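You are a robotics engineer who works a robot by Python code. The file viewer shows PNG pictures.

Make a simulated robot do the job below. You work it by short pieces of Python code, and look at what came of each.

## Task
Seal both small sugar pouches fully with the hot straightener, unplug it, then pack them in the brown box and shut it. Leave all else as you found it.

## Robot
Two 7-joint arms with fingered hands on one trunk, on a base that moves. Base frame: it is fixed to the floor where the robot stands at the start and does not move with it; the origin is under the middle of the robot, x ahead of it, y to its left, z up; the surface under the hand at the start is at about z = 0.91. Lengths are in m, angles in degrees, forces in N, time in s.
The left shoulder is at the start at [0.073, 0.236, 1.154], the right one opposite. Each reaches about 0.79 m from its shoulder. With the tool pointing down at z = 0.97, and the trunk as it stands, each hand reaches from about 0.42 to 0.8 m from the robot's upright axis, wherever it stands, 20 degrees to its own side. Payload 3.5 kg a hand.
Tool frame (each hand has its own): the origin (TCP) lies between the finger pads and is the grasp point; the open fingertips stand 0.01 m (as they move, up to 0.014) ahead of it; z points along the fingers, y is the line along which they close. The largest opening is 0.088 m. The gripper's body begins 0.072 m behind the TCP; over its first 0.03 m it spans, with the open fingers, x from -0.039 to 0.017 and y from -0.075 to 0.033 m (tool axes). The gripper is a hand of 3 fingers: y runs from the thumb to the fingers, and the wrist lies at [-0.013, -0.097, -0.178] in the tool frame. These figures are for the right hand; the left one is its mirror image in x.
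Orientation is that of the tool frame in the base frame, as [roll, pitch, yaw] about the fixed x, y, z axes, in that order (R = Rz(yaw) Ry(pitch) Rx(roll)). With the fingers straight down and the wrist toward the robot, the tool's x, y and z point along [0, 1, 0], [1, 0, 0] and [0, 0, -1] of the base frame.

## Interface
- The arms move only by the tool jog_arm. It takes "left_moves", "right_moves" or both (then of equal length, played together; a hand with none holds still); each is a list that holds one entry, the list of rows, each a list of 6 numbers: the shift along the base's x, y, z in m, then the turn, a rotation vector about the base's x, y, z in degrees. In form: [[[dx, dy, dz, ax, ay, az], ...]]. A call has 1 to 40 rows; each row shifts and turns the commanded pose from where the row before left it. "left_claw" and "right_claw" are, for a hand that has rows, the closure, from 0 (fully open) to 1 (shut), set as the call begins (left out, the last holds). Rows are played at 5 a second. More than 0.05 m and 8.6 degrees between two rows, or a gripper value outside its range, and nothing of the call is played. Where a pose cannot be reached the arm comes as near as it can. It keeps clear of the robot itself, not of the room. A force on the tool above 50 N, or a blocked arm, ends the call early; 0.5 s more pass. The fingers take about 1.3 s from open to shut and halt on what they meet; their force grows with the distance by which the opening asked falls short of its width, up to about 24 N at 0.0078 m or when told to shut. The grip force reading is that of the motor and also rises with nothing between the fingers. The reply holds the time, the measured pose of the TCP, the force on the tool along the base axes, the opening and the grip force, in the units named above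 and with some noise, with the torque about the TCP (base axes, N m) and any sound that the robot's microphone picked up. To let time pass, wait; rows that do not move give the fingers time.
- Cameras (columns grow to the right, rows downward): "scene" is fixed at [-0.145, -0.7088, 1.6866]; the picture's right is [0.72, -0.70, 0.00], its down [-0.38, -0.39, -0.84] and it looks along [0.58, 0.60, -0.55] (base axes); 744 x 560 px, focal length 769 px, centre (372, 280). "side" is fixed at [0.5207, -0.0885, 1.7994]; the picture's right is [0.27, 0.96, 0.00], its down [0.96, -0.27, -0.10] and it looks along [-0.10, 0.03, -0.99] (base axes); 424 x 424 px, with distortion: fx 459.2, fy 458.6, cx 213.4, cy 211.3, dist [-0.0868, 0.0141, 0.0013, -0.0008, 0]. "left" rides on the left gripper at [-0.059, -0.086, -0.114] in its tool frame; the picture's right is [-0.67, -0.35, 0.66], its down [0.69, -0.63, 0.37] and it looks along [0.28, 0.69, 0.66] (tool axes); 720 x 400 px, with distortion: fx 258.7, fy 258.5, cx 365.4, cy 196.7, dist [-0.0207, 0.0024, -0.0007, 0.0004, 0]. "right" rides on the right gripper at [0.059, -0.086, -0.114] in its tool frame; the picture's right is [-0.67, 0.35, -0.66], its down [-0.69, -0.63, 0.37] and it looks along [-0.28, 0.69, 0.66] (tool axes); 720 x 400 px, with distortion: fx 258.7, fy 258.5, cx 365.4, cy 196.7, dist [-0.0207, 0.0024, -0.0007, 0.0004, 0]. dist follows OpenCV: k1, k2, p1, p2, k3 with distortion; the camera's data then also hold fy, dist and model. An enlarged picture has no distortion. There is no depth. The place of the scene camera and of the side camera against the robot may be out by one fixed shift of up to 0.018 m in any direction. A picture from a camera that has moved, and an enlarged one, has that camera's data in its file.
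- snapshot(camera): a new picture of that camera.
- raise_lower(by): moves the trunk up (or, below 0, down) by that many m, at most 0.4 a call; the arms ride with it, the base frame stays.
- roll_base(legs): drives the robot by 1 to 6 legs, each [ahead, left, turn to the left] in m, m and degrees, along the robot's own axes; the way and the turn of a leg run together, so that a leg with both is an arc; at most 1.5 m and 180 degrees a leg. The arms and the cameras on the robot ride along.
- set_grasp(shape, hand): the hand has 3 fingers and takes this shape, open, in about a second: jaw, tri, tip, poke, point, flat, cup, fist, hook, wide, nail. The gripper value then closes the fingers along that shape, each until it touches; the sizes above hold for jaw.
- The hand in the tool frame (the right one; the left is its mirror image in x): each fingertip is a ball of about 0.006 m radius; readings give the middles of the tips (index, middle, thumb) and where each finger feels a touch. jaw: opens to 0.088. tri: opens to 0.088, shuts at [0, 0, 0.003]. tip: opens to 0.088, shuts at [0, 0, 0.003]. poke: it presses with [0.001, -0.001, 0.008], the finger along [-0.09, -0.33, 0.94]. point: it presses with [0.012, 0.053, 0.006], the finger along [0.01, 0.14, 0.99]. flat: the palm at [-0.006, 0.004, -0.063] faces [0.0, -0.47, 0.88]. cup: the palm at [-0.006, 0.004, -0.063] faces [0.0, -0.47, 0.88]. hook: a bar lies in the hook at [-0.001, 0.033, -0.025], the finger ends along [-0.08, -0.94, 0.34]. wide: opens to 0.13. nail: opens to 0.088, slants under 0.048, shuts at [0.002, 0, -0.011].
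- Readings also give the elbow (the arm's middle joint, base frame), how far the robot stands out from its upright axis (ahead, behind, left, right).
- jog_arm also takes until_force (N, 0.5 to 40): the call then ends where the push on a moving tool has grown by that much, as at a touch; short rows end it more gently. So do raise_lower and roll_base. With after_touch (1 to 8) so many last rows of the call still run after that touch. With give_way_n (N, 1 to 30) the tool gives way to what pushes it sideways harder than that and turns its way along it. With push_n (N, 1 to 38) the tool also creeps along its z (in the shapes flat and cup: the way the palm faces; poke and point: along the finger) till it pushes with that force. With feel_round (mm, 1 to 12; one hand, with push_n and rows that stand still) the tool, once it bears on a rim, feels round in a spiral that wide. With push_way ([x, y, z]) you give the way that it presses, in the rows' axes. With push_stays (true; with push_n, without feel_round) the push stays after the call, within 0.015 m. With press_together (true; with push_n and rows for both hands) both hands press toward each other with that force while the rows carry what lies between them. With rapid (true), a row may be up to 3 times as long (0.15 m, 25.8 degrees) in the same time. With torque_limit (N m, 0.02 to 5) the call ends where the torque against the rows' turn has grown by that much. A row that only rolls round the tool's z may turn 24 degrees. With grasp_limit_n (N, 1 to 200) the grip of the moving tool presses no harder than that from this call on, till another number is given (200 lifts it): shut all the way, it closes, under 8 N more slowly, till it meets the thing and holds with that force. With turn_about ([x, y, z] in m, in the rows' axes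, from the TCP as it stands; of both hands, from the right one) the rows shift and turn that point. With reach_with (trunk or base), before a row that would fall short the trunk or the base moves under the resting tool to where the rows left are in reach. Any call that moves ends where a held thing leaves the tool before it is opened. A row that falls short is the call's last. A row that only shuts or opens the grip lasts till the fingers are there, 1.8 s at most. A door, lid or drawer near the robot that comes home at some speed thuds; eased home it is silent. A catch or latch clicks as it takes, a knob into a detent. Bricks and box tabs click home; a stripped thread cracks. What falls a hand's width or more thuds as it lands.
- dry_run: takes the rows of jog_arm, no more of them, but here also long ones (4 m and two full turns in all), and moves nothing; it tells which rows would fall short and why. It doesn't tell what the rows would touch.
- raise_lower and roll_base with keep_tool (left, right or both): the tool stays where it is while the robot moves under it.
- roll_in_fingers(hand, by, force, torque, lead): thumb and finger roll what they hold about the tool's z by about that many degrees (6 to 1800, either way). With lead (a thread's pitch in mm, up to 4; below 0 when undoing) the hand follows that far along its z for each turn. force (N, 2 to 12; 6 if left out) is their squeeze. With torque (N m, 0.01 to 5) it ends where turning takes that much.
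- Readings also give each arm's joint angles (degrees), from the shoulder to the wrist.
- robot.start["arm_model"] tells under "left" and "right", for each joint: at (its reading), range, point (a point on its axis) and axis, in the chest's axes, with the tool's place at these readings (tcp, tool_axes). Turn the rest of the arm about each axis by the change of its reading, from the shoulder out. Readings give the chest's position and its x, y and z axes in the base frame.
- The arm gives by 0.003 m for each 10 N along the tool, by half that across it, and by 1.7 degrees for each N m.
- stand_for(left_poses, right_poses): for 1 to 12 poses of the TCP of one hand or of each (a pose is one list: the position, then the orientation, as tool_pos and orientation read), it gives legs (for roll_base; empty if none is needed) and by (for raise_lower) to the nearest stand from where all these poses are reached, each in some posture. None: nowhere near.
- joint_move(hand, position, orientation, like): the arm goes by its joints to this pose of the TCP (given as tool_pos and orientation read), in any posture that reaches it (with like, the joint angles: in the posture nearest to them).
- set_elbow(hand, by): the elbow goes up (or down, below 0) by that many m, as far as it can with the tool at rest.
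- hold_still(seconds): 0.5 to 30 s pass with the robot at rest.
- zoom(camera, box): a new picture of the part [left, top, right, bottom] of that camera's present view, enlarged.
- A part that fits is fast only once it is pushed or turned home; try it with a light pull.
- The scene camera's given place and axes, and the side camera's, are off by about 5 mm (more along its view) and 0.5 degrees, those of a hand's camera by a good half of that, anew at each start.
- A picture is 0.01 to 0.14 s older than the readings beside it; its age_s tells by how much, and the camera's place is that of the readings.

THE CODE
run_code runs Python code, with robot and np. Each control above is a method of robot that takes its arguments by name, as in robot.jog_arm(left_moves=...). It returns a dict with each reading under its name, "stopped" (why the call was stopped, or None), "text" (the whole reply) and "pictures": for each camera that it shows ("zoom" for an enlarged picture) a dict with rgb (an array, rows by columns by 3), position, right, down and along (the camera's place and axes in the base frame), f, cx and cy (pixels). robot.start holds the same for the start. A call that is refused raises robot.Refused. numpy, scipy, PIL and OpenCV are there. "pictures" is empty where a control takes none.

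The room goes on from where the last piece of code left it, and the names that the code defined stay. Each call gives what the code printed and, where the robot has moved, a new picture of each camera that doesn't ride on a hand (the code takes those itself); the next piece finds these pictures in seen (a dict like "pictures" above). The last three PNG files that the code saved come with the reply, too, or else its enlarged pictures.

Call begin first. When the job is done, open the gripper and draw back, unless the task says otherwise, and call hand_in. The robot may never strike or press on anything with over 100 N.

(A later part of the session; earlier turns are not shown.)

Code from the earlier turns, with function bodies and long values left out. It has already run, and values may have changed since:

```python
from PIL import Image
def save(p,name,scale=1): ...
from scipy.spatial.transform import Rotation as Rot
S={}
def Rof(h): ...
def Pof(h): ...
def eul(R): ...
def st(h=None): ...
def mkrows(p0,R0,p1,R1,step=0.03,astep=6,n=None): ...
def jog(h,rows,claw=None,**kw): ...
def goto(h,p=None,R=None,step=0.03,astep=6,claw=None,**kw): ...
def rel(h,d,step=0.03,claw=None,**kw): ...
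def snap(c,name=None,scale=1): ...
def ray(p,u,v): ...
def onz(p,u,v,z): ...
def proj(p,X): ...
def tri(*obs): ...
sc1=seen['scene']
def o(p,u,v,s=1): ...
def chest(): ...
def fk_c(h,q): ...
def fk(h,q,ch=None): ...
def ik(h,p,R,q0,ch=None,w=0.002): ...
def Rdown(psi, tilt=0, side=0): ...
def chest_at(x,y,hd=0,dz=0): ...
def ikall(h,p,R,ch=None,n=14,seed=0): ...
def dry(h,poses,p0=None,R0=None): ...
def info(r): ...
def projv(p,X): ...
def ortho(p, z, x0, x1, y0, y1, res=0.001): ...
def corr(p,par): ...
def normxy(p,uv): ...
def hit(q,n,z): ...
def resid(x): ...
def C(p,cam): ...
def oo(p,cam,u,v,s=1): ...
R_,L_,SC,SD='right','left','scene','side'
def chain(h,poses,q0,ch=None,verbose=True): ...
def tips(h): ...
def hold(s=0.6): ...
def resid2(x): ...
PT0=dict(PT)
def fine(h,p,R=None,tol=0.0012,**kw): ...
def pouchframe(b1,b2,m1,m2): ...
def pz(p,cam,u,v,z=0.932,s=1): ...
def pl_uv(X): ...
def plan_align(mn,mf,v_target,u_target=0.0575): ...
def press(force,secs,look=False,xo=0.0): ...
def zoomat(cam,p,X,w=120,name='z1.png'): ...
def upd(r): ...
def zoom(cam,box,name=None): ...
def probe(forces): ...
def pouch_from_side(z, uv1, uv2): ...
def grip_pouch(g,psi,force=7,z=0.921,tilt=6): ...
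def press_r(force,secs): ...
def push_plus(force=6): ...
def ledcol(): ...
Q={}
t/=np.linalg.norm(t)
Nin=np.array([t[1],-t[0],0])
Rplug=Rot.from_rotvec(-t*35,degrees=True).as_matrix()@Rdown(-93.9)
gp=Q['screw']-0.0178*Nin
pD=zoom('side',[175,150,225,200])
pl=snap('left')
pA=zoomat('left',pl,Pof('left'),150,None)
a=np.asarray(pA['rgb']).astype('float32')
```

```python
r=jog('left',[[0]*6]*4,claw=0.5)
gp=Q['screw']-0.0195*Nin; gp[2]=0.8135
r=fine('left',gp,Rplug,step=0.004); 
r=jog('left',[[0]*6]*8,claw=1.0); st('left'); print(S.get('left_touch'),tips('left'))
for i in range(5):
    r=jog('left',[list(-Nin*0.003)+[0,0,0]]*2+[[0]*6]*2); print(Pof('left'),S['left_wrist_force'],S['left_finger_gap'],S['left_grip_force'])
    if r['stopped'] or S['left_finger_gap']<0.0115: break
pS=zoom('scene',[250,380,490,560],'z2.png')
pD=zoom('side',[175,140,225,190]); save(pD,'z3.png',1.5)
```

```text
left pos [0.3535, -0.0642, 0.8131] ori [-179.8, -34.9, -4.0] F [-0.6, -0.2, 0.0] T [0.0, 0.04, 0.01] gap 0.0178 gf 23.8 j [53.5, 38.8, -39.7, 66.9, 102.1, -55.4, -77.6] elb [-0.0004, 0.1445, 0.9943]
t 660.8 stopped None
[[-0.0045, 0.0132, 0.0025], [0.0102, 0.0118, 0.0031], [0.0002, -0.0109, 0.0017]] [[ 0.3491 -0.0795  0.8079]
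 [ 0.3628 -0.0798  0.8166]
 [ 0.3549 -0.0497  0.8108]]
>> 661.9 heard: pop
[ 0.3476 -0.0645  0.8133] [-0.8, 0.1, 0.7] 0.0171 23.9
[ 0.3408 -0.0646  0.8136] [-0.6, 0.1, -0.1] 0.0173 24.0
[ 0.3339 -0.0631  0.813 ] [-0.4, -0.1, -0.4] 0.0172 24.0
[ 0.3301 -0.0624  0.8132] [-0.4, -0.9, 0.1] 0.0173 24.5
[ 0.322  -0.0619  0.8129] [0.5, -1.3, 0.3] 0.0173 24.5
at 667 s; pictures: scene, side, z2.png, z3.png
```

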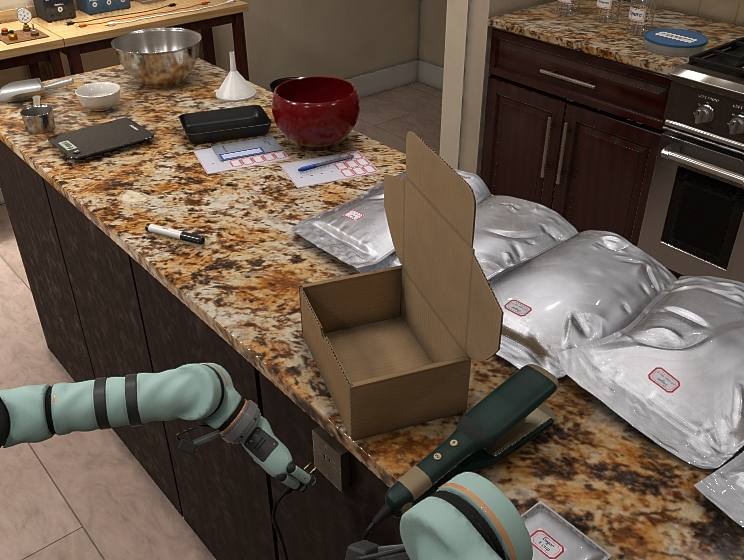

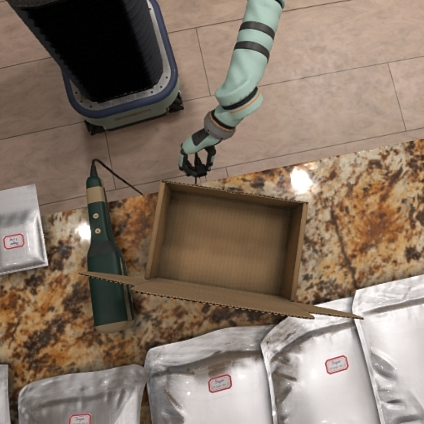

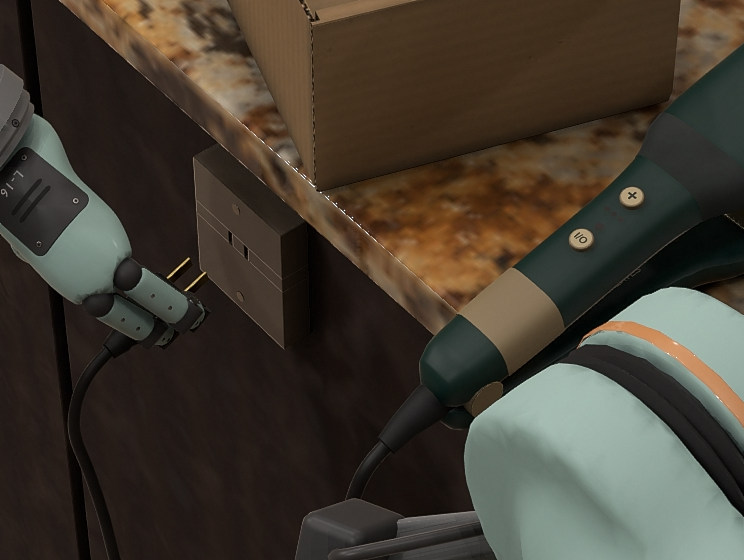

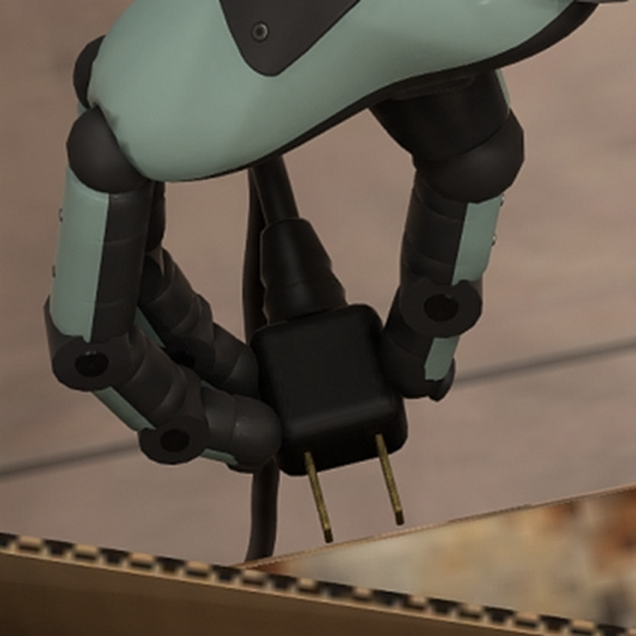

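```python
print('marker',pz(sc1,SC,147,228,0.92),pz(sc1,SC,203,241,0.92),'big',pz(sc1,SC,293,230,0.93),pz(sc1,SC,362,272,0.925))
r=goto('left',[0.27,-0.05,0.83],Rplug,step=0.015)
r=goto('left',[0.27,0.03,0.97],Rplug,step=0.015)
r=rel('right',[-0.03,-0.06,0.06])
r=goto('left',[0.27,0.12,0.98],Rplug,step=0.015); st()
r=upd(robot.roll_base(legs=[[0.12,0.10,0]])); st(); print(S['robot x, y, heading'])
pl=snap('left','l.png',1.5)
```

```text
marker [0.4627 0.581  0.92  ] [0.5145 0.4575 0.92  ] big [0.6583 0.3533 0.93  ] [0.6552 0.1509 0.925 ]
left pos [0.2707, 0.1201, 0.9813] ori [179.8, -35.0, -3.5] F [0.2, 0.7, -0.7] T [0.0, -0.02, 0.03] gap 0.0168 gf 23.8 j [43.1, 74.1, -23.1, 88.2, 132.3, -73.3, -73.9] elb [-0.0981, 0.2791, 1.093]
right pos [0.1902, -0.5008, 1.1397] ori [174.1, 0.1, 120.2] F [0.3, 0.4, -0.5] T [0.0, -0.02, -0.02] gap 0.0822 gf 0.0 j [78.6, 96.0, -45.2, 115.7, 120.8, -72.7, 35.9] elb [-0.1236, -0.7414, 1.2299]
t 674.3 stopped None
left pos [0.3899, 0.2175, 0.9824] ori [179.9, -34.9, -3.6] F [0.2, 0.8, 0.2] T [0.02, -0.01, 0.02] gap 0.0168 gf 23.6 j [43.1, 74.2, -23.1, 88.3, 132.2, -73.2, -73.8] elb [0.0245, 0.376, 1.0924]
right pos [0.3049, -0.4026, 1.1398] ori [174.1, 0.1, 120.0] F [0.6, -0.3, 0.0] T [0.04, -0.01, -0.02] gap 0.0822 gf 0.1 j [78.6, 96.0, -45.2, 115.7, 120.8, -72.7, 36.0] elb [-0.0073, -0.6456, 1.2307]
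t 676.6 stopped None
[-0.1778, -0.1312, 0.2]
at 677 s; pictures: scene, side, l.png
```

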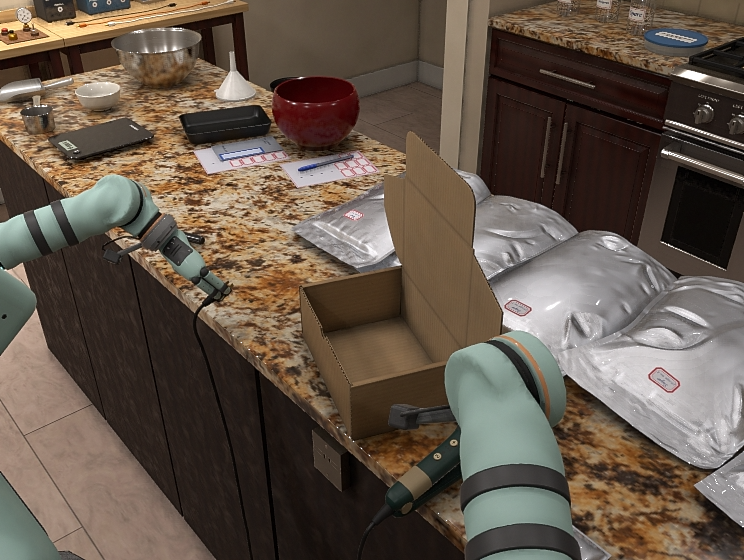

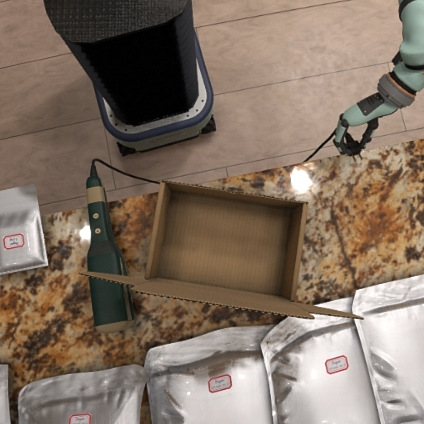

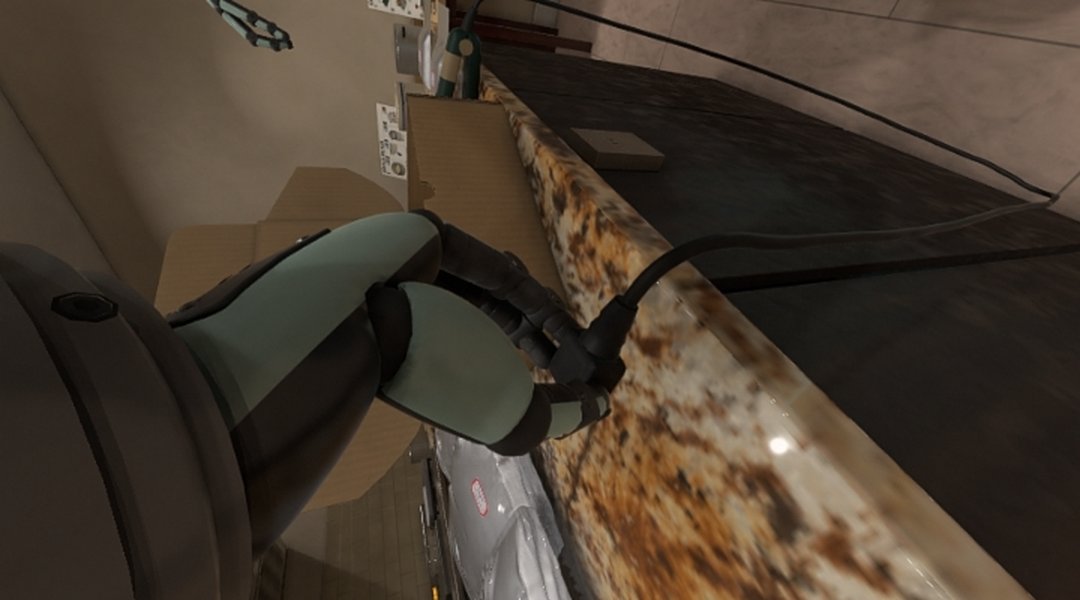

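```python
dry('left',[([0.555,0.235,0.95],Rplug),([0.555,0.235,0.92],Rplug)])
r=goto('left',[0.555,0.235,0.95],Rplug,step=0.012); st('left')
r=goto('left',[0.555,0.235,0.915],Rplug,step=0.003,until_force=2.5); st('left'); print(tips('left'))
pl=snap('left','l.png',1.5)
pS=zoom('scene',[170,200,370,350],'z2.png')
```

```text
3 left hand would fall short: row 2, 3 (row 2: the arm is stretched; short by 0.029 m and 0.0 degrees; the last pose is in reach with the trunk moved by -0.1 m; with reach_with the robot looks for a place from which the rows are in reach)
left fingertips at the last pose, as now bent (base frame): [[0.552, 0.219, 0.914], [0.563, 0.218, 0.922], [0.556, 0.249, 0.917]]
>> 681.5 left hand out of reach, approached as far as the arm can: row 13 (row 13: the arm is stretched; short by 0.007 m and 0.0 degrees)
left pos [0.5268, 0.2317, 0.9548] ori [179.9, -34.8, -4.0] F [-0.6, -1.0, 0.3] T [-0.03, 0.08, 0.0] gap 0.0168 gf 24.1 j [81.5, 42.9, -31.3, 10.5, 130.2, -93.8, -102.5] elb [0.1791, 0.2207, 1.1325]
t 681.5 stopped None
>> 682.9 left hand out of reach, approached as far as the arm can: row 3 (row 3: the arm is stretched; short by 0.004 m and 0.0 degrees)
left pos [0.5286, 0.2297, 0.9509] ori [179.9, -34.8, -3.9] F [-0.1, 0.1, -0.6] T [0.0, 0.12, -0.02] gap 0.0168 gf 23.9 j [79.8, 43.9, -34.6, 14.2, 133.0, -92.1, -101.5] elb [0.1712, 0.2281, 1.1253]
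t 682.9 stopped None
[[0.5252 0.2145 0.9454]
 [0.5369 0.2137 0.9535]
 [0.5304 0.2448 0.9481]]
at 684 s; pictures: scene, side, l.png, z2.png
```

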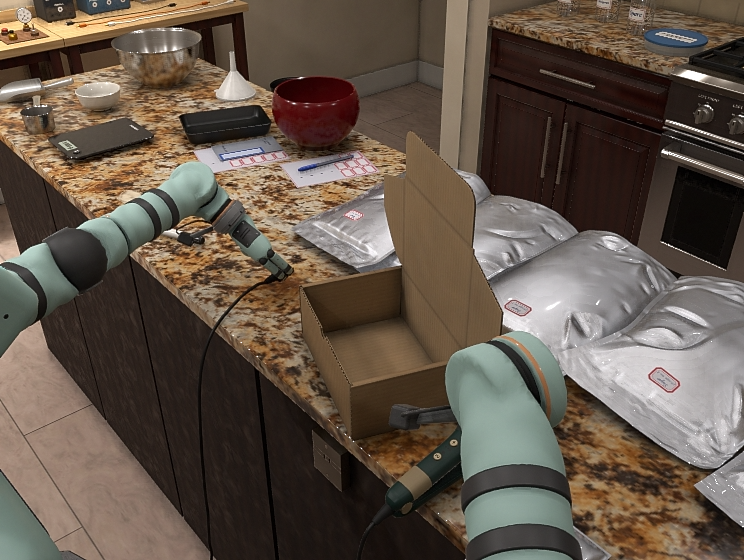

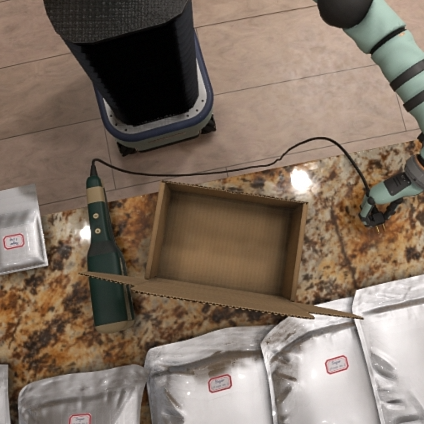

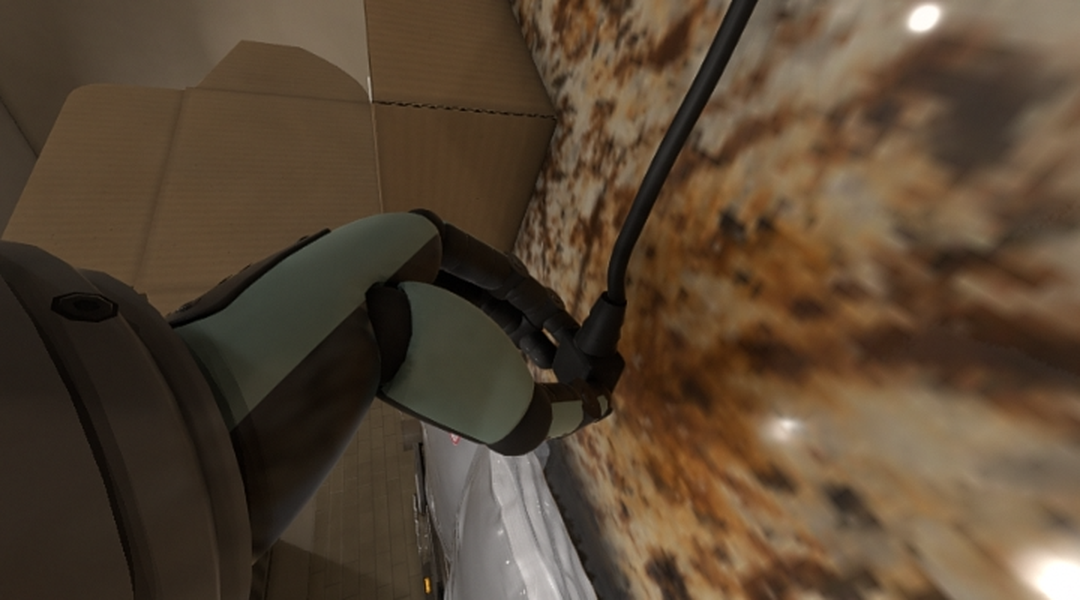

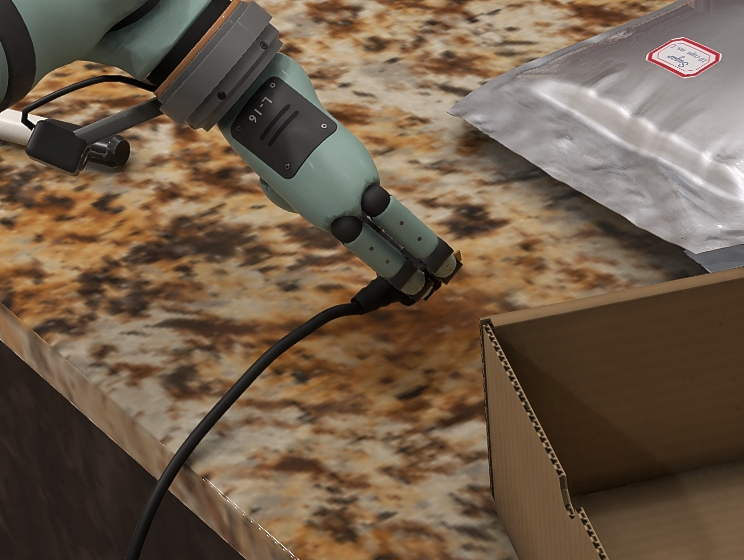

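```python
r=rel('left',[-0.015,0,0.003])
r=upd(robot.roll_base(legs=[[0.06,0.0,0]])); st('left')
r=goto('left',[0.567,0.232,0.94],Rplug,step=0.006)
r=goto('left',[0.567,0.232,0.914],Rplug,step=0.003,until_force=2.5); st('left'); print(tips('left'))
r=jog('left',[[0]*6]*4,claw=0.55); hold(1.5)
pS=zoom('scene',[190,200,390,350],'z2.png')
```

```text
left pos [0.5726, 0.2315, 0.9526] ori [179.8, -34.8, -3.8] F [0.0, -0.5, 0.1] T [0.01, 0.04, 0.0] gap 0.0168 gf 23.5 j [69.8, 51.8, -33.7, 37.3, 132.8, -87.4, -92.0] elb [0.2026, 0.2771, 1.1]
t 686.4 stopped None
STOPPED: stopped in row 7 (left hand): the force on the tool changed by as much as was asked; the commanded pose now lies on the row's line, as far along as the tool got
left pos [0.5667, 0.2311, 0.9277] ori [179.9, -34.8, -3.8] F [0.5, -0.3, 1.1] T [-0.01, 0.08, -0.01] gap 0.017 gf 23.5 j [66.3, 51.2, -32.7, 38.9, 131.7, -84.9, -94.1] elb [0.1965, 0.2763, 1.0864]
t 689.9 stopped stopped in row 7 (left hand): the force on the tool changed by as much as was asked; the commanded pose now lies on the row's line, as far along as the tool got
[[0.5633 0.2159 0.9222]
 [0.575  0.2151 0.9303]
 [0.5689 0.2463 0.926 ]]
>> 691.9 heard: thud
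at 695 s; pictures: scene, side, z2.png
```

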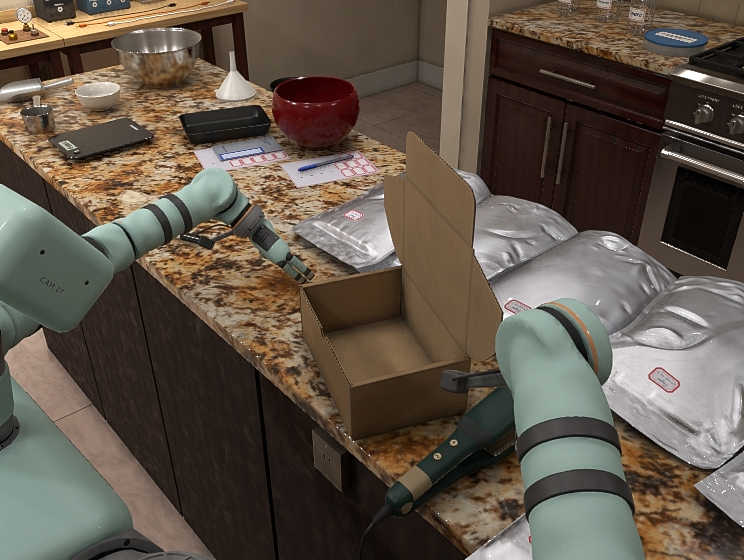

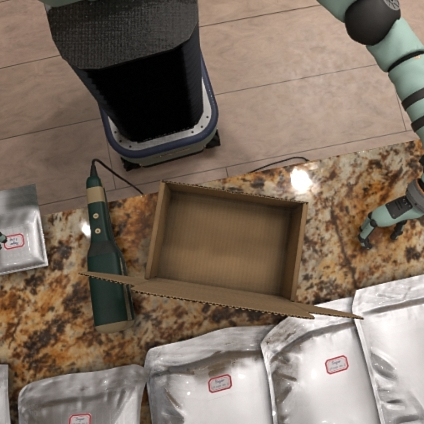

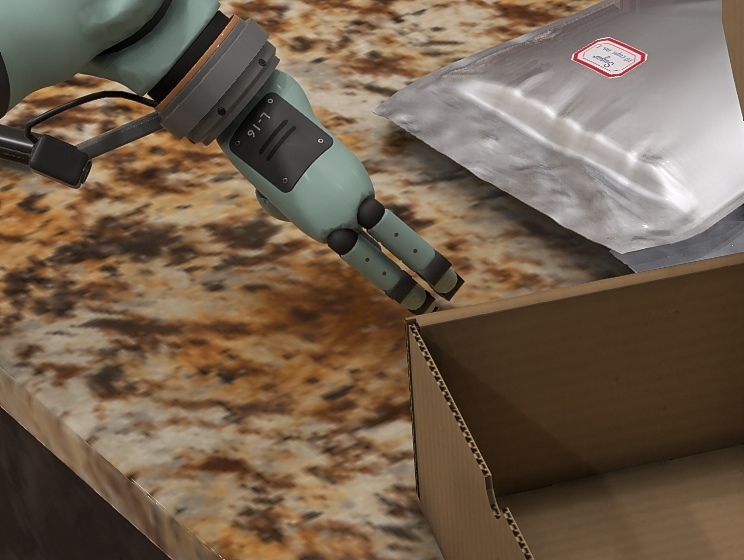

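```python
r=rel('left',[-0.04,0,0.07],step=0.02)
r=goto('left',[0.44,0.16,1.06],Rdown(-20,0))
r=upd(robot.roll_base(legs=[[-0.20,0,0]])); st(); print(S['robot x, y, heading'])
r=goto('left',[0.16,0.10,0.90],Rdown(-20,-15)); st('left')
pl=snap('left','l.png',1.5)
pr_=snap('right','r.png',1.5)
```

```text
left pos [0.245, 0.1575, 1.062] ori [179.9, 0.0, 69.9] F [0.4, -0.7, 0.6] T [0.01, -0.01, -0.01] gap 0.0393 gf 0.1 j [76.3, 81.6, -52.4, 102.2, 106.5, -75.5, 42.8] elb [-0.0792, 0.3601, 1.1893]
right pos [0.1695, -0.4046, 1.1394] ori [174.0, 0.1, 119.8] F [-0.2, 0.1, -0.2] T [0.02, 0.03, -0.01] gap 0.0822 gf 0.0 j [78.5, 95.8, -45.3, 115.6, 120.6, -72.6, 35.9] elb [-0.1444, -0.6455, 1.2325]
t 702.4 stopped None
[-0.3094, -0.1302, -0.4]
left pos [0.161, 0.0991, 0.9014] ori [-164.9, 0.0, 70.3] F [-0.1, -0.5, -1.0] T [0.02, 0.04, -0.03] gap 0.0393 gf 0.0 j [67.1, 73.7, -63.4, 115.9, 92.1, -77.7, 63.0] elb [-0.0609, 0.3494, 1.138]
t 704.2 stopped None
at 704 s; pictures: scene, side, l.png, r.png
```

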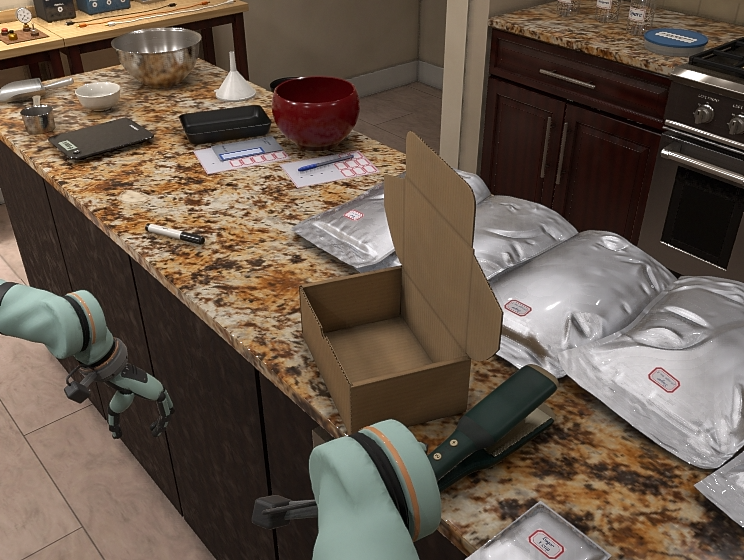

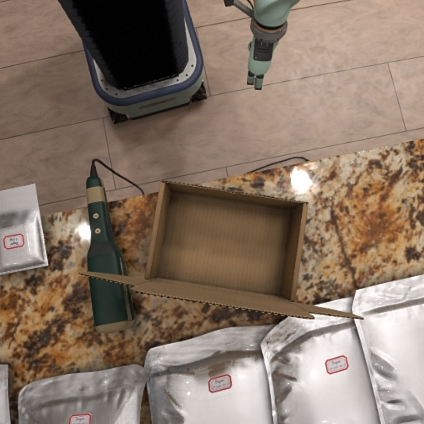

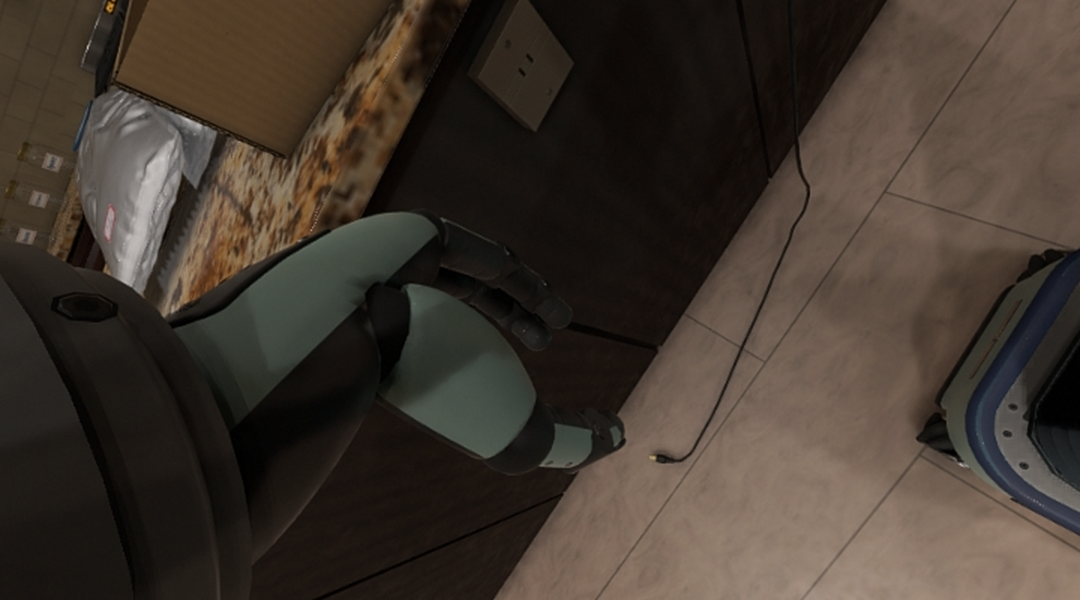

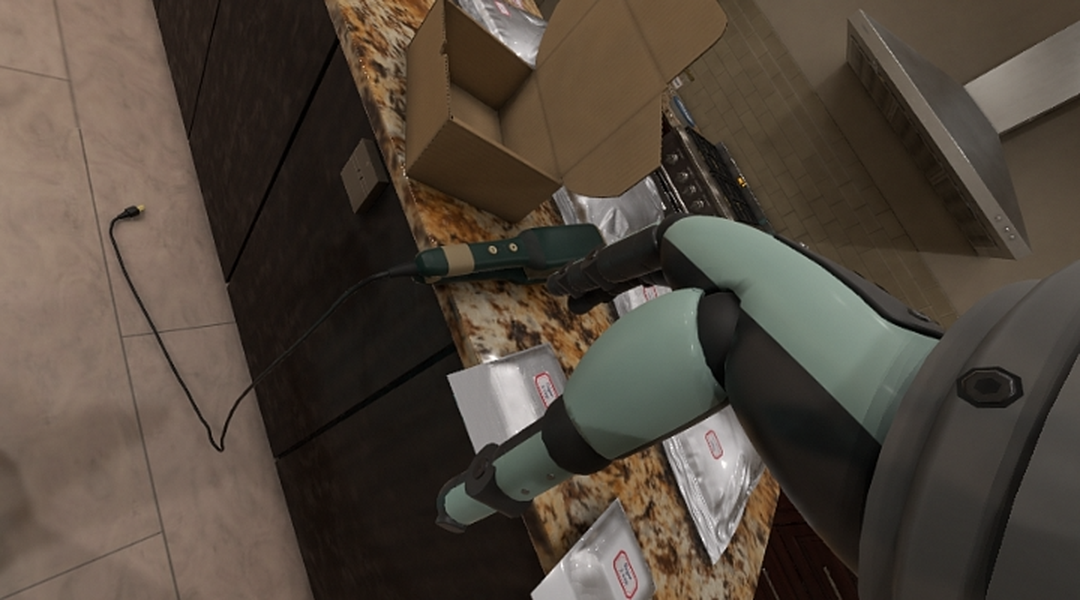

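```python
X,e=tri(oo(pl,L_,663,459,1.5),oo(pr_,R_,131,211,1.5)); print('plug',X,e); PLUGF=X
print('kink',tri(oo(pl,L_,808,192,1.5),oo(pr_,R_,220,450,1.5)))
for z_ in [0.01,0.15,0.25,0.35,0.45]:
    for R_t in [Rdown(0,0),Rdown(0,25)]:
        try:
            r=robot.stand_for(left_poses=[[0.28,0.25,z_]+list(eul(R_t))]); print(z_,r['text'][:300])
        except Exception as ex: print(z_,ex)
```

```text
plug [0.2626 0.3831 0.0185] [0.0039, 0.0039]
kink (array([ 0.2562, -0.2883,  0.1419]), [0.0006, 0.0006])
0.01 legs: None
by: None
0.01 legs: None
by: None
0.15 legs: None
by: None
0.15 legs: None
by: None
0.25 legs: [[0.3, 0.15, 0.0]]
by: -0.2
0.25 legs: [[0.225, 0.15, 0.0]]
by: -0.2
0.35 legs: [[0.075, 0.0, 0.0]]
by: -0.2
0.35 legs: [[0.075, 0.075, 0.0]]
by: -0.2
0.45 legs: []
by: -0.2
0.45 legs: []
by: -0.2
at 704 s; pictures: scene, side
```

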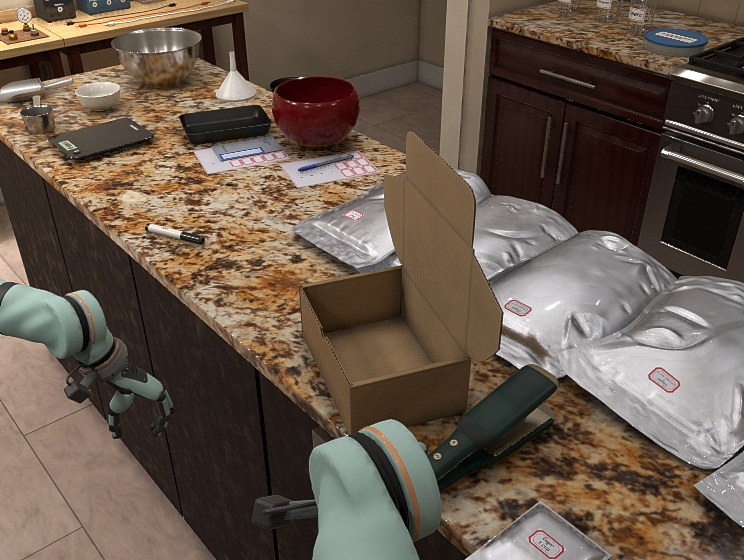

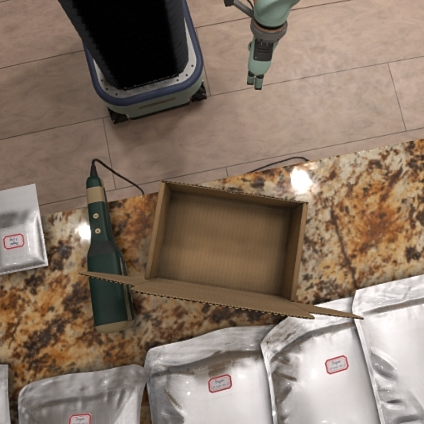

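```python
BFR,BFL,BBR,BBL=[PT0[k].copy() for k in ['boxFR','boxFL','boxBR','boxBL']]
Wb=(BFL-BFR)+(BBL-BBR); Wb[2]=0; Wb/=np.linalg.norm(Wb); Db=np.array([Wb[1],-Wb[0],0]); Bc=(BFR+BFL+BBR+BBL)/4; Bc[2]=0.91
HW=np.degrees(np.arctan2(Wb[1],Wb[0])); print(Bc,HW,np.linalg.norm((BFL-BFR)[:2]),np.linalg.norm((BBR-BFR)[:2]))
def B(w,d,z): return Bc+Wb*w+Db*d+np.array([0,0,z])
def toB(X): return np.array([(X-Bc)@Wb,(X-Bc)@Db,X[2]-0.91])
for k in ['flapRtip','flapLtip']: print(k,toB(PT0[k]))
def hseam(th):
    th=np.radians(th); return max(w*np.cos(th)-d*np.sin(th) for d,w in [(0,0),(0.01,0.012),(0.025,0.0215)])
LP=0.138
def standup(mc,hd):
    d=np.array([np.cos(np.radians(hd)),np.sin(np.radians(hd)),0]); bot=mc-d*0.16; out=[]
    for th in range(0,91,10):
        p=bot+d*LP*np.cos(np.radians(th)); p[2]=0.9105+hseam(th)+LP*np.sin(np.radians(th))+min(0.003,th*0.0002)
        out.append((p,Rdown(hd-180,90-th)))
    return out
def laydown(sgn,w0,d0,thmin=30,z0=0.004):
    out=[]
    for th in range(90,thmin-1,-10):
        p=B(w0+sgn*LP*np.cos(np.radians(th)),d0,z0+hseam(th)+LP*np.sin(np.radians(th)))
        out.append((p,Rdown(HW if sgn>0 else HW-180,-(90-th))))
    return out
print('right pick'); qs=chain('right',standup(np.array([0.268,-0.63,0.932]),175)[::3],[30,40,-20,100,60,-70,60],chest_at(-0.24,-0.42))
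print('right lay'); chain('right',[(B(-0.09,0.0,0.26),Rdown(HW))]+laydown(1,-0.095,0.005)[::2],qs[-1],chest_at(-0.10,0.10))
print('left pick'); qs=chain('left',standup(np.array([0.28,-0.434,0.932]),176.5)[::3],[30,40,-20,100,60,-70,60],chest_at(-0.24,-0.62))
print('left lay'); chain('left',[(B(0.09,0.0,0.26),Rdown(HW-180))]+laydown(-1,0.095,0.005)[::2],qs[-1],chest_at(-0.10,-0.15))
```

```text
[ 0.4925 -0.0568  0.91  ] 65.77805423667355 0.2579670222270292 0.17330947044024064
flapRtip [-0.2065  0.0841  0.2317]
flapLtip [0.206  0.0863 0.2295]
right pick
[ 0.29  -0.632  0.932] [90  0 85] [  5  -1  -3  97   2  39 -27] 0.0 0.0 elb [-0.17 -0.65  0.84]
[ 0.308 -0.634  0.989] [120   0  85] [ 13 -17   8 123   9 -33 -10] 0.0 0.0 elb [-0.14 -0.57  0.86]
[ 0.359 -0.638  1.033] [150   0  85] [ 50 -20  28 116   9 -91   7] 0.0 0.0 elb [ 0.01 -0.54  0.94]
[ 0.427 -0.644  1.051] [180   0  85] [  81   -5   44   74    7 -115   23] 0.0 0.0 elb [ 0.11 -0.57  1.07]
right lay
[ 0.456 -0.139  1.17 ] [180   0 156] [ 124    2  105   75    3 -162  -32] 0.0 0.0 elb [ 0.24 -0.03  1.27]
[ 0.458 -0.145  1.052] [180   0 156] [ 109   -6  102   84   10 -157  -44] 0.0 0.0 elb [ 0.25 -0.02  1.19]
[ 0.477 -0.102  1.044] [-160    0  156] [ 103  -12   84   71    1 -149  -35] 0.0 0.0 elb [0.24 0.   1.15]
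[ 0.494 -0.065  1.02 ] [-140    0  156] [  99  -10   72   47  -10 -140  -23] 0.0 0.0 elb [ 0.25 -0.01  1.14]
[ 0.507 -0.036  0.989] [-120    0  156] [ 101   -3   72   11  -25 -132   -8] 0.0209 2.5 elb [ 0.26 -0.04  1.16]
left pick
[ 0.302 -0.435  0.932] [90  0 86] [  8   4  -7  95   3  39 -21] 0.0 0.0 elb [-0.16 -0.36  0.84]
[ 0.32  -0.436  0.989] [120   0  86] [ 15  -7   3 121  13 -34  -3] 0.0 0.0 elb [-0.13 -0.42  0.85]
[ 0.371 -0.44   1.033] [150   0  86] [ 48 -13  20 112  19 -93  13] 0.0 0.0 elb [ 0.01 -0.47  0.93]
[ 0.44  -0.444  1.051] [180   0  87] [  80   -2   33   68   19 -115   27] 0.0 0.0 elb [ 0.11 -0.46  1.06]
left lay
[0.529 0.025 1.17 ] [180   0 -24] [ 108   29  -19   11  147 -161  -24] 0.0341 3.9 elb [0.26 0.1  1.26]
[0.536 0.028 1.052] [180   0 -24] [  98   26  -23   11  133 -142  -47] 0.0211 2.6 elb [0.27 0.1  1.2 ]
[ 0.517 -0.015  1.044] [-160    0  -24] [  94   23  -32   32  125 -140  -34] 0.0 0.0 elb [0.27 0.09 1.17]
[ 0.5   -0.053  1.02 ] [-140    0  -24] [  91   19  -41   50  115 -141  -18] 0.0 0.0 elb [0.27 0.07 1.14]
[ 0.487 -0.081  0.989] [-120    0  -24] [  90   12  -53   52  105 -144   -9] 0.0 0.0 elb [0.27 0.03 1.12]
at 704 s; pictures: none, as the robot has not moved
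```

```python
def pl_(poses): return [list(map(float,np.r_[p,eul(R)])) for p,R in poses]
LR=[(B(-0.09,0.0,0.26),Rdown(HW))]+laydown(1,-0.095,0.005)[::2]
LL=[(B(0.09,0.0,0.26),Rdown(HW-180))]+laydown(-1,0.095,0.005)[::2]
print(S['robot x, y, heading'])
print(robot.stand_for(right_poses=pl_(LR))['text']); print(robot.stand_for(left_poses=pl_(LL))['text'])
print('right'); chain('right',LR,[85,50,-60,100,110,-70,10],chest_at(-0.07,0.17))
print('left'); chain('left',LL,[85,40,-50,60,120,-100,-30],chest_at(-0.07,-0.17,-8))
```

```text
[-0.3092, -0.1302, -0.4]
legs: [[0.375, 0.225, 0.0]]
by: 0.0
legs: [[0.375, 0.0, 0.0]]
by: 0.0
right
[ 0.456 -0.139  1.17 ] [180   0 156] [  89   79  -50   77  153 -105   -6] 0.0 0.0 elb [ 0.18 -0.3   1.23]
[ 0.458 -0.145  1.052] [180   0 156] [ 72  80 -49  86 144 -87 -19] 0.0 0.0 elb [ 0.16 -0.32  1.18]
[ 0.477 -0.102  1.044] [-160    0  156] [  88   66  -62   80  136 -103    0] 0.0 0.0 elb [ 0.23 -0.27  1.19]
[ 0.494 -0.065  1.02 ] [-140    0  156] [  97   49  -75   66  135 -117   10] 0.0 0.0 elb [ 0.28 -0.18  1.2 ]
[ 0.507 -0.036  0.989] [-120    0  156] [  99   27  -85   39  137 -132   13] 0.0 0.0 elb [ 0.3  -0.07  1.18]
left
[0.529 0.025 1.17 ] [180   0 -24] [ 110   38  -38    4  162 -162  -28] 0.0278 3.8 elb [0.32 0.06 1.27]
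[0.536 0.028 1.052] [180   0 -24] [  98   36  -34    4  152 -155  -42] 0.0204 2.4 elb [0.33 0.07 1.21]
[ 0.517 -0.015  1.044] [-160    0  -24] [ 103   26  -33    4  123 -143  -47] 0.0523 6.3 elb [0.33 0.01 1.22]
[ 0.5   -0.053  1.02 ] [-140    0  -24] [  85   45  -53   80  132 -135   -6] 0.0 0.0 elb [0.33 0.13 1.15]
[ 0.487 -0.081  0.989] [-120    0  -24] [  90   36  -68   81  125 -141    8] 0.0 0.0 elb [0.34 0.08 1.15]
at 704 s; pictures: scene, side
```

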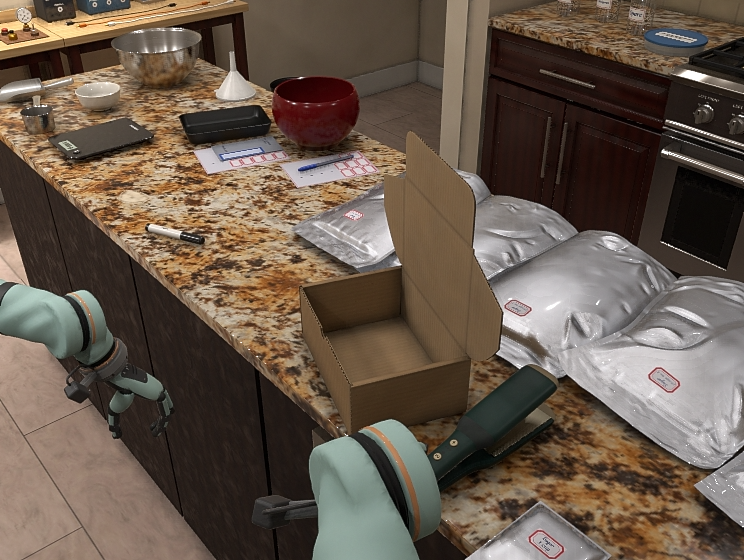

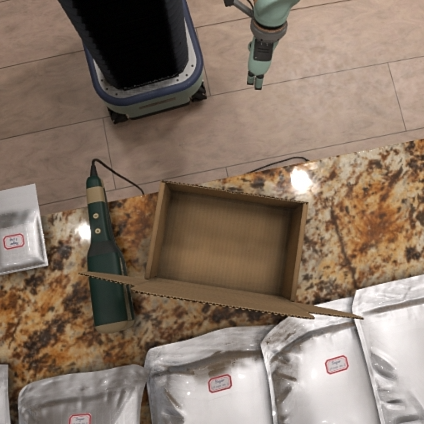

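```python
def base(): return np.array(S['robot x, y, heading'])
def drive(x,y,hd=0,**kw):
    b=base(); a=np.radians(b[2]); d=np.array([x-b[0],y-b[1]])
    leg=[float(d[0]*np.cos(a)+d[1]*np.sin(a)),float(-d[0]*np.sin(a)+d[1]*np.cos(a)),float(hd-b[2])]
    r=upd(robot.roll_base(legs=[leg],**kw)); 
    if r['stopped']: print('STOPPED',r['stopped'])
    print('base',S['robot x, y, heading']); return r
b=base()
r=goto('left',[b[0]+0.43,b[1]+0.30,1.12],Rdown(0,0),claw=0.0)
r=goto('right',[b[0]+0.46,b[1]-0.22,1.10],Rdown(-4,20)); st()
drive(-0.30,-0.42)
SU=standup(np.array([0.268,-0.63,0.932]),175)
dry('right',[([0.20,-0.63,1.0],Rdown(-5,55)),([0.20,-0.625,0.932],Rdown(-5,90))]+SU[:7])
```

```text
left pos [0.1206, 0.1696, 1.1172] ori [179.9, -0.2, 89.7] F [1.1, 0.7, 0.7] T [0.01, -0.01, -0.06] gap 0.0833 gf 0.1 j [82.5, 103.2, -49.5, 129.7, 113.3, -87.5, 78.9] elb [-0.1796, 0.3869, 1.2502]
right pos [0.1504, -0.3479, 1.1008] ori [160.0, 0.1, 86.4] F [0.4, 0.0, 0.3] T [0.01, 0.03, 0.0] gap 0.0822 gf 0.0 j [84.3, 85.6, -54.1, 142.3, 84.1, -101.0, 115.4] elb [-0.0915, -0.6268, 1.2188]
t 708.2 stopped None
base [-0.2965, -0.4179, 0.2]
13 right hand would fall short: row 1, 2, 3, 4, 5, 6 (row 1: joint 4 at its end (1 is at the shoulder); short by 0.014 m and 5.0 degrees; another posture of the arm reaches the last pose; with reach_with the robot looks for a place from which the rows are in reach)
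right fingertips at the last pose, as now bent (base frame): [[0.401, -0.637, 1.056], [0.401, -0.651, 1.057], [0.315, -0.634, 1.008]]
at 711 s; pictures: scene, side
```

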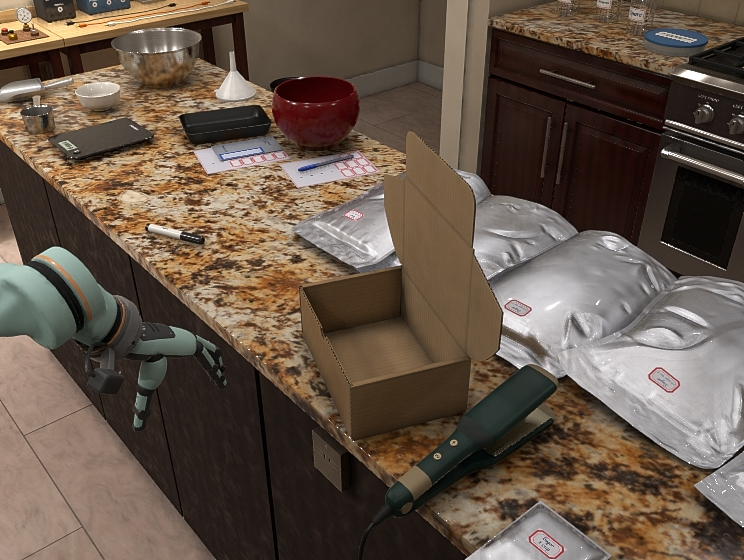

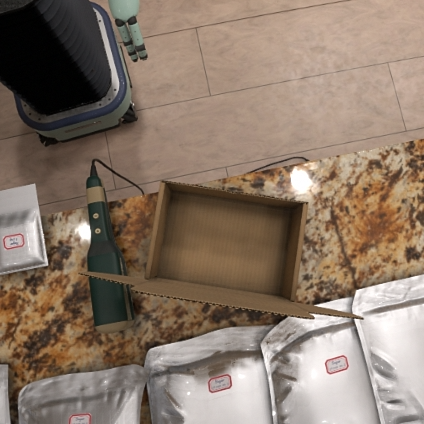

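```python
for bx,dz in [(-0.25,0),(-0.27,-0.1)]:
    print(bx,dz)
    qs=chain('right',SU[::-1]+[(np.array([0.22,-0.626,0.932]),Rdown(-5,90))],[75,50,-45,85,85,-100,85],chest_at(bx,-0.42,0,dz))
```

```text
-0.25 0
[ 0.427 -0.644  1.051] [180   0  85] [ 82  47 -44  70  82 -97  68] 0.0 0.0 elb [ 0.09 -0.79  1.14]
[ 0.404 -0.642  1.049] [170   0  85] [ 74  53 -43  89  73 -93  78] 0.0 0.0 elb [ 0.07 -0.82  1.12]
[ 0.38  -0.64   1.043] [160   0  85] [ 67  57 -42 103  60 -90  86] 0.0 0.0 elb [ 0.05 -0.85  1.1 ]
[ 0.359 -0.638  1.033] [150   0  85] [ 59  59 -42 114  44 -88  93] 0.0 0.0 elb [ 0.02 -0.87  1.08]
[ 0.339 -0.636  1.019] [140   0  85] [ 51  59 -43 121  26 -86 100] 0.0 0.0 elb [ 0.   -0.88  1.05]
[ 0.322 -0.635  1.005] [130   0  85] [ 45  59 -47 124   6 -85 107] 0.0 0.0 elb [-0.02 -0.88  1.03]
[ 0.308 -0.634  0.989] [120   0  85] [ 40  57 -51 123 -14 -84 116] 0.0 0.0 elb [-0.03 -0.88  1.01]
[ 0.298 -0.633  0.972] [110   0  85] [ 37  55 -56 118 -32 -86 127] 0.0 0.0 elb [-0.04 -0.87  0.99]
[ 0.292 -0.632  0.953] [100   0  85] [ 35  51 -60 109 -48 -90 139] 0.0 0.0 elb [-0.05 -0.86  0.97]
[ 0.29  -0.632  0.932] [90  0 85] [ 34  45 -63  97 -59 -97 152] 0.0 0.0 elb [-0.05 -0.84  0.95]
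[ 0.22  -0.626  0.932] [90  0 85] [  27   48  -65  109  -62 -103  148] 0.0 0.0 elb [-0.09 -0.86  0.94]
-0.27 -0.1
[ 0.427 -0.644  1.051] [180   0  85] [  96   42  -43   52   87 -103   60] 0.0 0.0 elb [ 0.09 -0.74  1.1 ]
[ 0.404 -0.642  1.049] [170   0  85] [  88   51  -41   76   81 -100   72] 0.0 0.0 elb [ 0.07 -0.79  1.08]
[ 0.38  -0.64   1.043] [160   0  85] [ 80  56 -40  94  72 -96  80] 0.0 0.0 elb [ 0.05 -0.83  1.06]
[ 0.359 -0.638  1.033] [150   0  85] [ 76  62 -44 107  60 -91  90] 0.0 0.0 elb [ 0.03 -0.86  1.05]
[ 0.339 -0.636  1.019] [140   0  85] [ 68  64 -44 118  44 -89  98] 0.0 0.0 elb [ 0.01 -0.87  1.02]
[ 0.322 -0.635  1.005] [130   0  85] [ 61  65 -45 124  26 -89 105] 0.0 0.0 elb [-0.01 -0.88  1.  ]
[ 0.308 -0.634  0.989] [120   0  85] [ 54  64 -49 127   6 -88 112] 0.0 0.0 elb [-0.02 -0.89  0.97]
[ 0.298 -0.633  0.972] [110   0  85] [ 50  62 -54 125 -13 -89 121] 0.0 0.0 elb [-0.03 -0.89  0.95]
[ 0.292 -0.632  0.953] [100   0  85] [ 47  59 -59 120 -31 -91 130] 0.0 0.0 elb [-0.04 -0.88  0.93]
[ 0.29  -0.632  0.932] [90  0 85] [ 45  55 -63 110 -45 -96 141] 0.0 0.0 elb [-0.04 -0.87  0.91]
[ 0.22  -0.626  0.932] [90  0 85] [  38   58  -64  124  -47 -103  137] 0.0 0.0 elb [-0.07 -0.88  0.9 ]
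at 711 s; pictures: none, as the robot has not moved
```

```python
drive(-0.45,-0.42)
off=np.array([-0.21,0,0])
r=goto('right',SU[-2][0]+off,SU[-2][1]); st('right')
for p,R in SU[-3::-1]:
    r=goto('right',p+off,R,claw=0.5)
r=goto('right',[0.02,-0.626,0.935],Rdown(-5,90)); st('right')
drive(-0.25,-0.42); st('right')
pg=snap('right','r.png',1.5)
```

```text
base [-0.4513, -0.4195, 0.2]
right pos [0.1938, -0.6417, 1.0481] ori [170.1, -0.2, 84.8] F [-1.2, -0.3, 0.0] T [-0.01, -0.01, 0.05] gap 0.0822 gf 0.1 j [82.5, 60.6, -57.6, 92.8, 77.0, -85.5, 83.0] elb [-0.1404, -0.8399, 1.1613]
t 714.7 stopped None
right pos [0.0204, -0.6258, 0.937] ori [90.1, -0.1, 85.1] F [0.6, -0.2, -0.2] T [0.01, -0.02, -0.03] gap 0.0441 gf 0.1 j [33.9, 51.9, -73.2, 111.1, -52.0, -112.4, 151.3] elb [-0.2571, -0.8661, 0.9603]
t 723.0 stopped None
base [-0.2514, -0.4218, -0.2]
right pos [0.2268, -0.6271, 0.9365] ori [90.0, -0.1, 85.1] F [-0.1, -0.5, -0.2] T [-0.01, 0.03, -0.01] gap 0.0441 gf 0.1 j [34.9, 52.0, -74.2, 110.7, -51.1, -113.7, 152.1] elb [-0.0533, -0.8666, 0.966]
t 725.0 stopped None
at 725 s; pictures: scene, side, r.png
```

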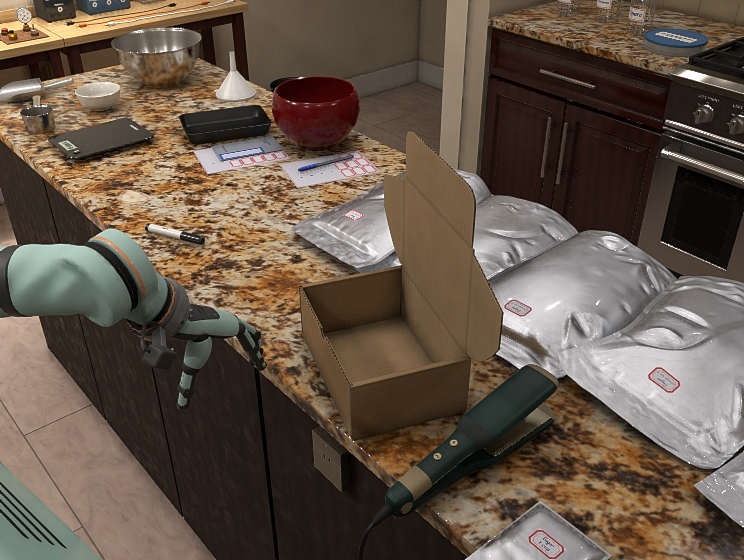

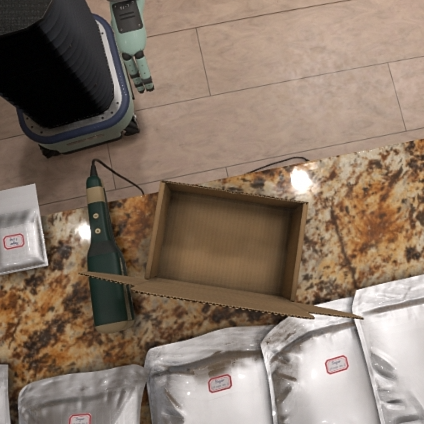

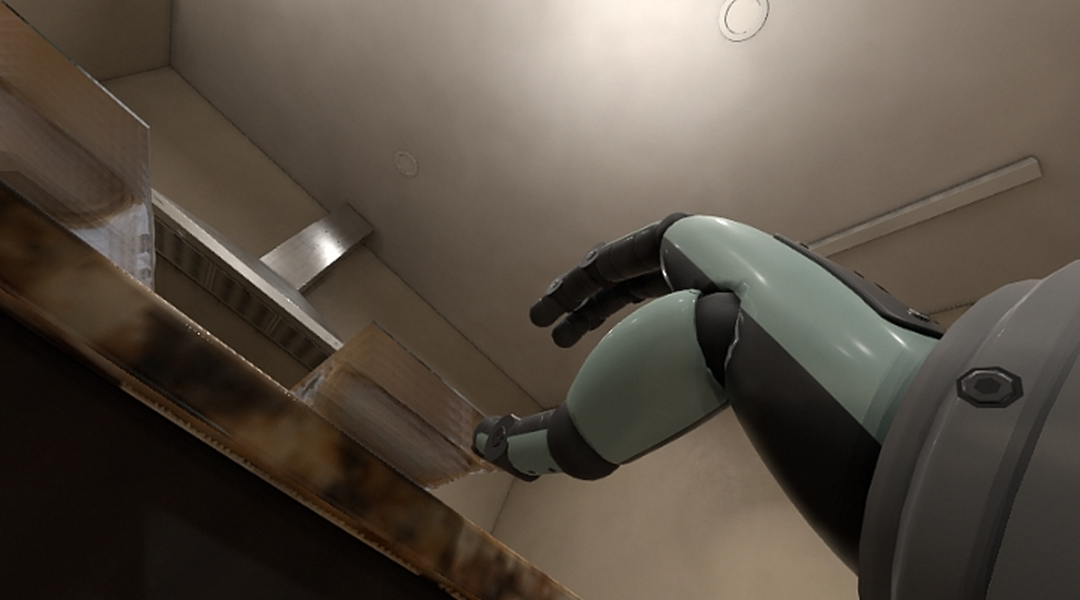

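```python
cl=pz(pg,R_,373,321,0.9315,s=1.5); c2=pz(pg,R_,470,405,0.9315,s=1.5); print(cl,c2,pz(pg,R_,149,127,0.9315,s=1.5))
hd2=175.0; d=np.array([np.cos(np.radians(hd2)),np.sin(np.radians(hd2)),0]); side=np.array([-d[1],d[0],0])
mc=cl+side*0.0525; mc[2]=0.932; print(mc)
SU=standup(mc,hd2)
p0=SU[0][0]+np.array([0,0.002,0])
r=fine('right',p0+d*0.035,SU[0][1],step=0.01)
r=goto('right',p0,SU[0][1],step=0.006,until_force=3); hold(0.5); st('right')
r=jog('right',[[0]*6]*8,claw=1.0,grasp_limit_n=200); st('right'); print(S.get('right_touch'),S['right_mean force'])
pg=snap('right','r.png',1.5)
pl=snap('left','l.png',1.5)
```

```text
[ 0.2737 -0.5806  0.9315] [ 0.2711 -0.6368  0.9315] [ 0.2797 -0.4837  0.9315]
[ 0.2691 -0.6329  0.932 ]
right pos [0.2923, -0.6348, 0.9314] ori [90.2, 0.1, 84.9] F [-0.5, 0.1, 0.6] T [0.01, 0.02, 0.01] gap 0.0441 gf 0.0 j [40.8, 49.2, -72.3, 98.7, -49.0, -107.0, 155.8] elb [-0.0268, -0.8471, 0.9718]
t 730.6 stopped None
right pos [0.2923, -0.6349, 0.9317] ori [90.1, 0.2, 84.9] F [0.2, 0.2, 1.9] T [-0.03, -0.05, -0.02] gap 0.0 gf 23.2 j [40.8, 49.2, -72.3, 98.7, -49.0, -107.0, 155.8] elb [-0.0218, -0.8465, 0.9694]
t 734.0 stopped None
[[0.0056, -0.0015, 0.0032], [-0.0083, -0.0016, 0.003], [-0.0003, -0.0032, 0.0019]] [0.05, -0.33, 0.71]
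at 734 s; pictures: scene, side, r.png, l.png
```

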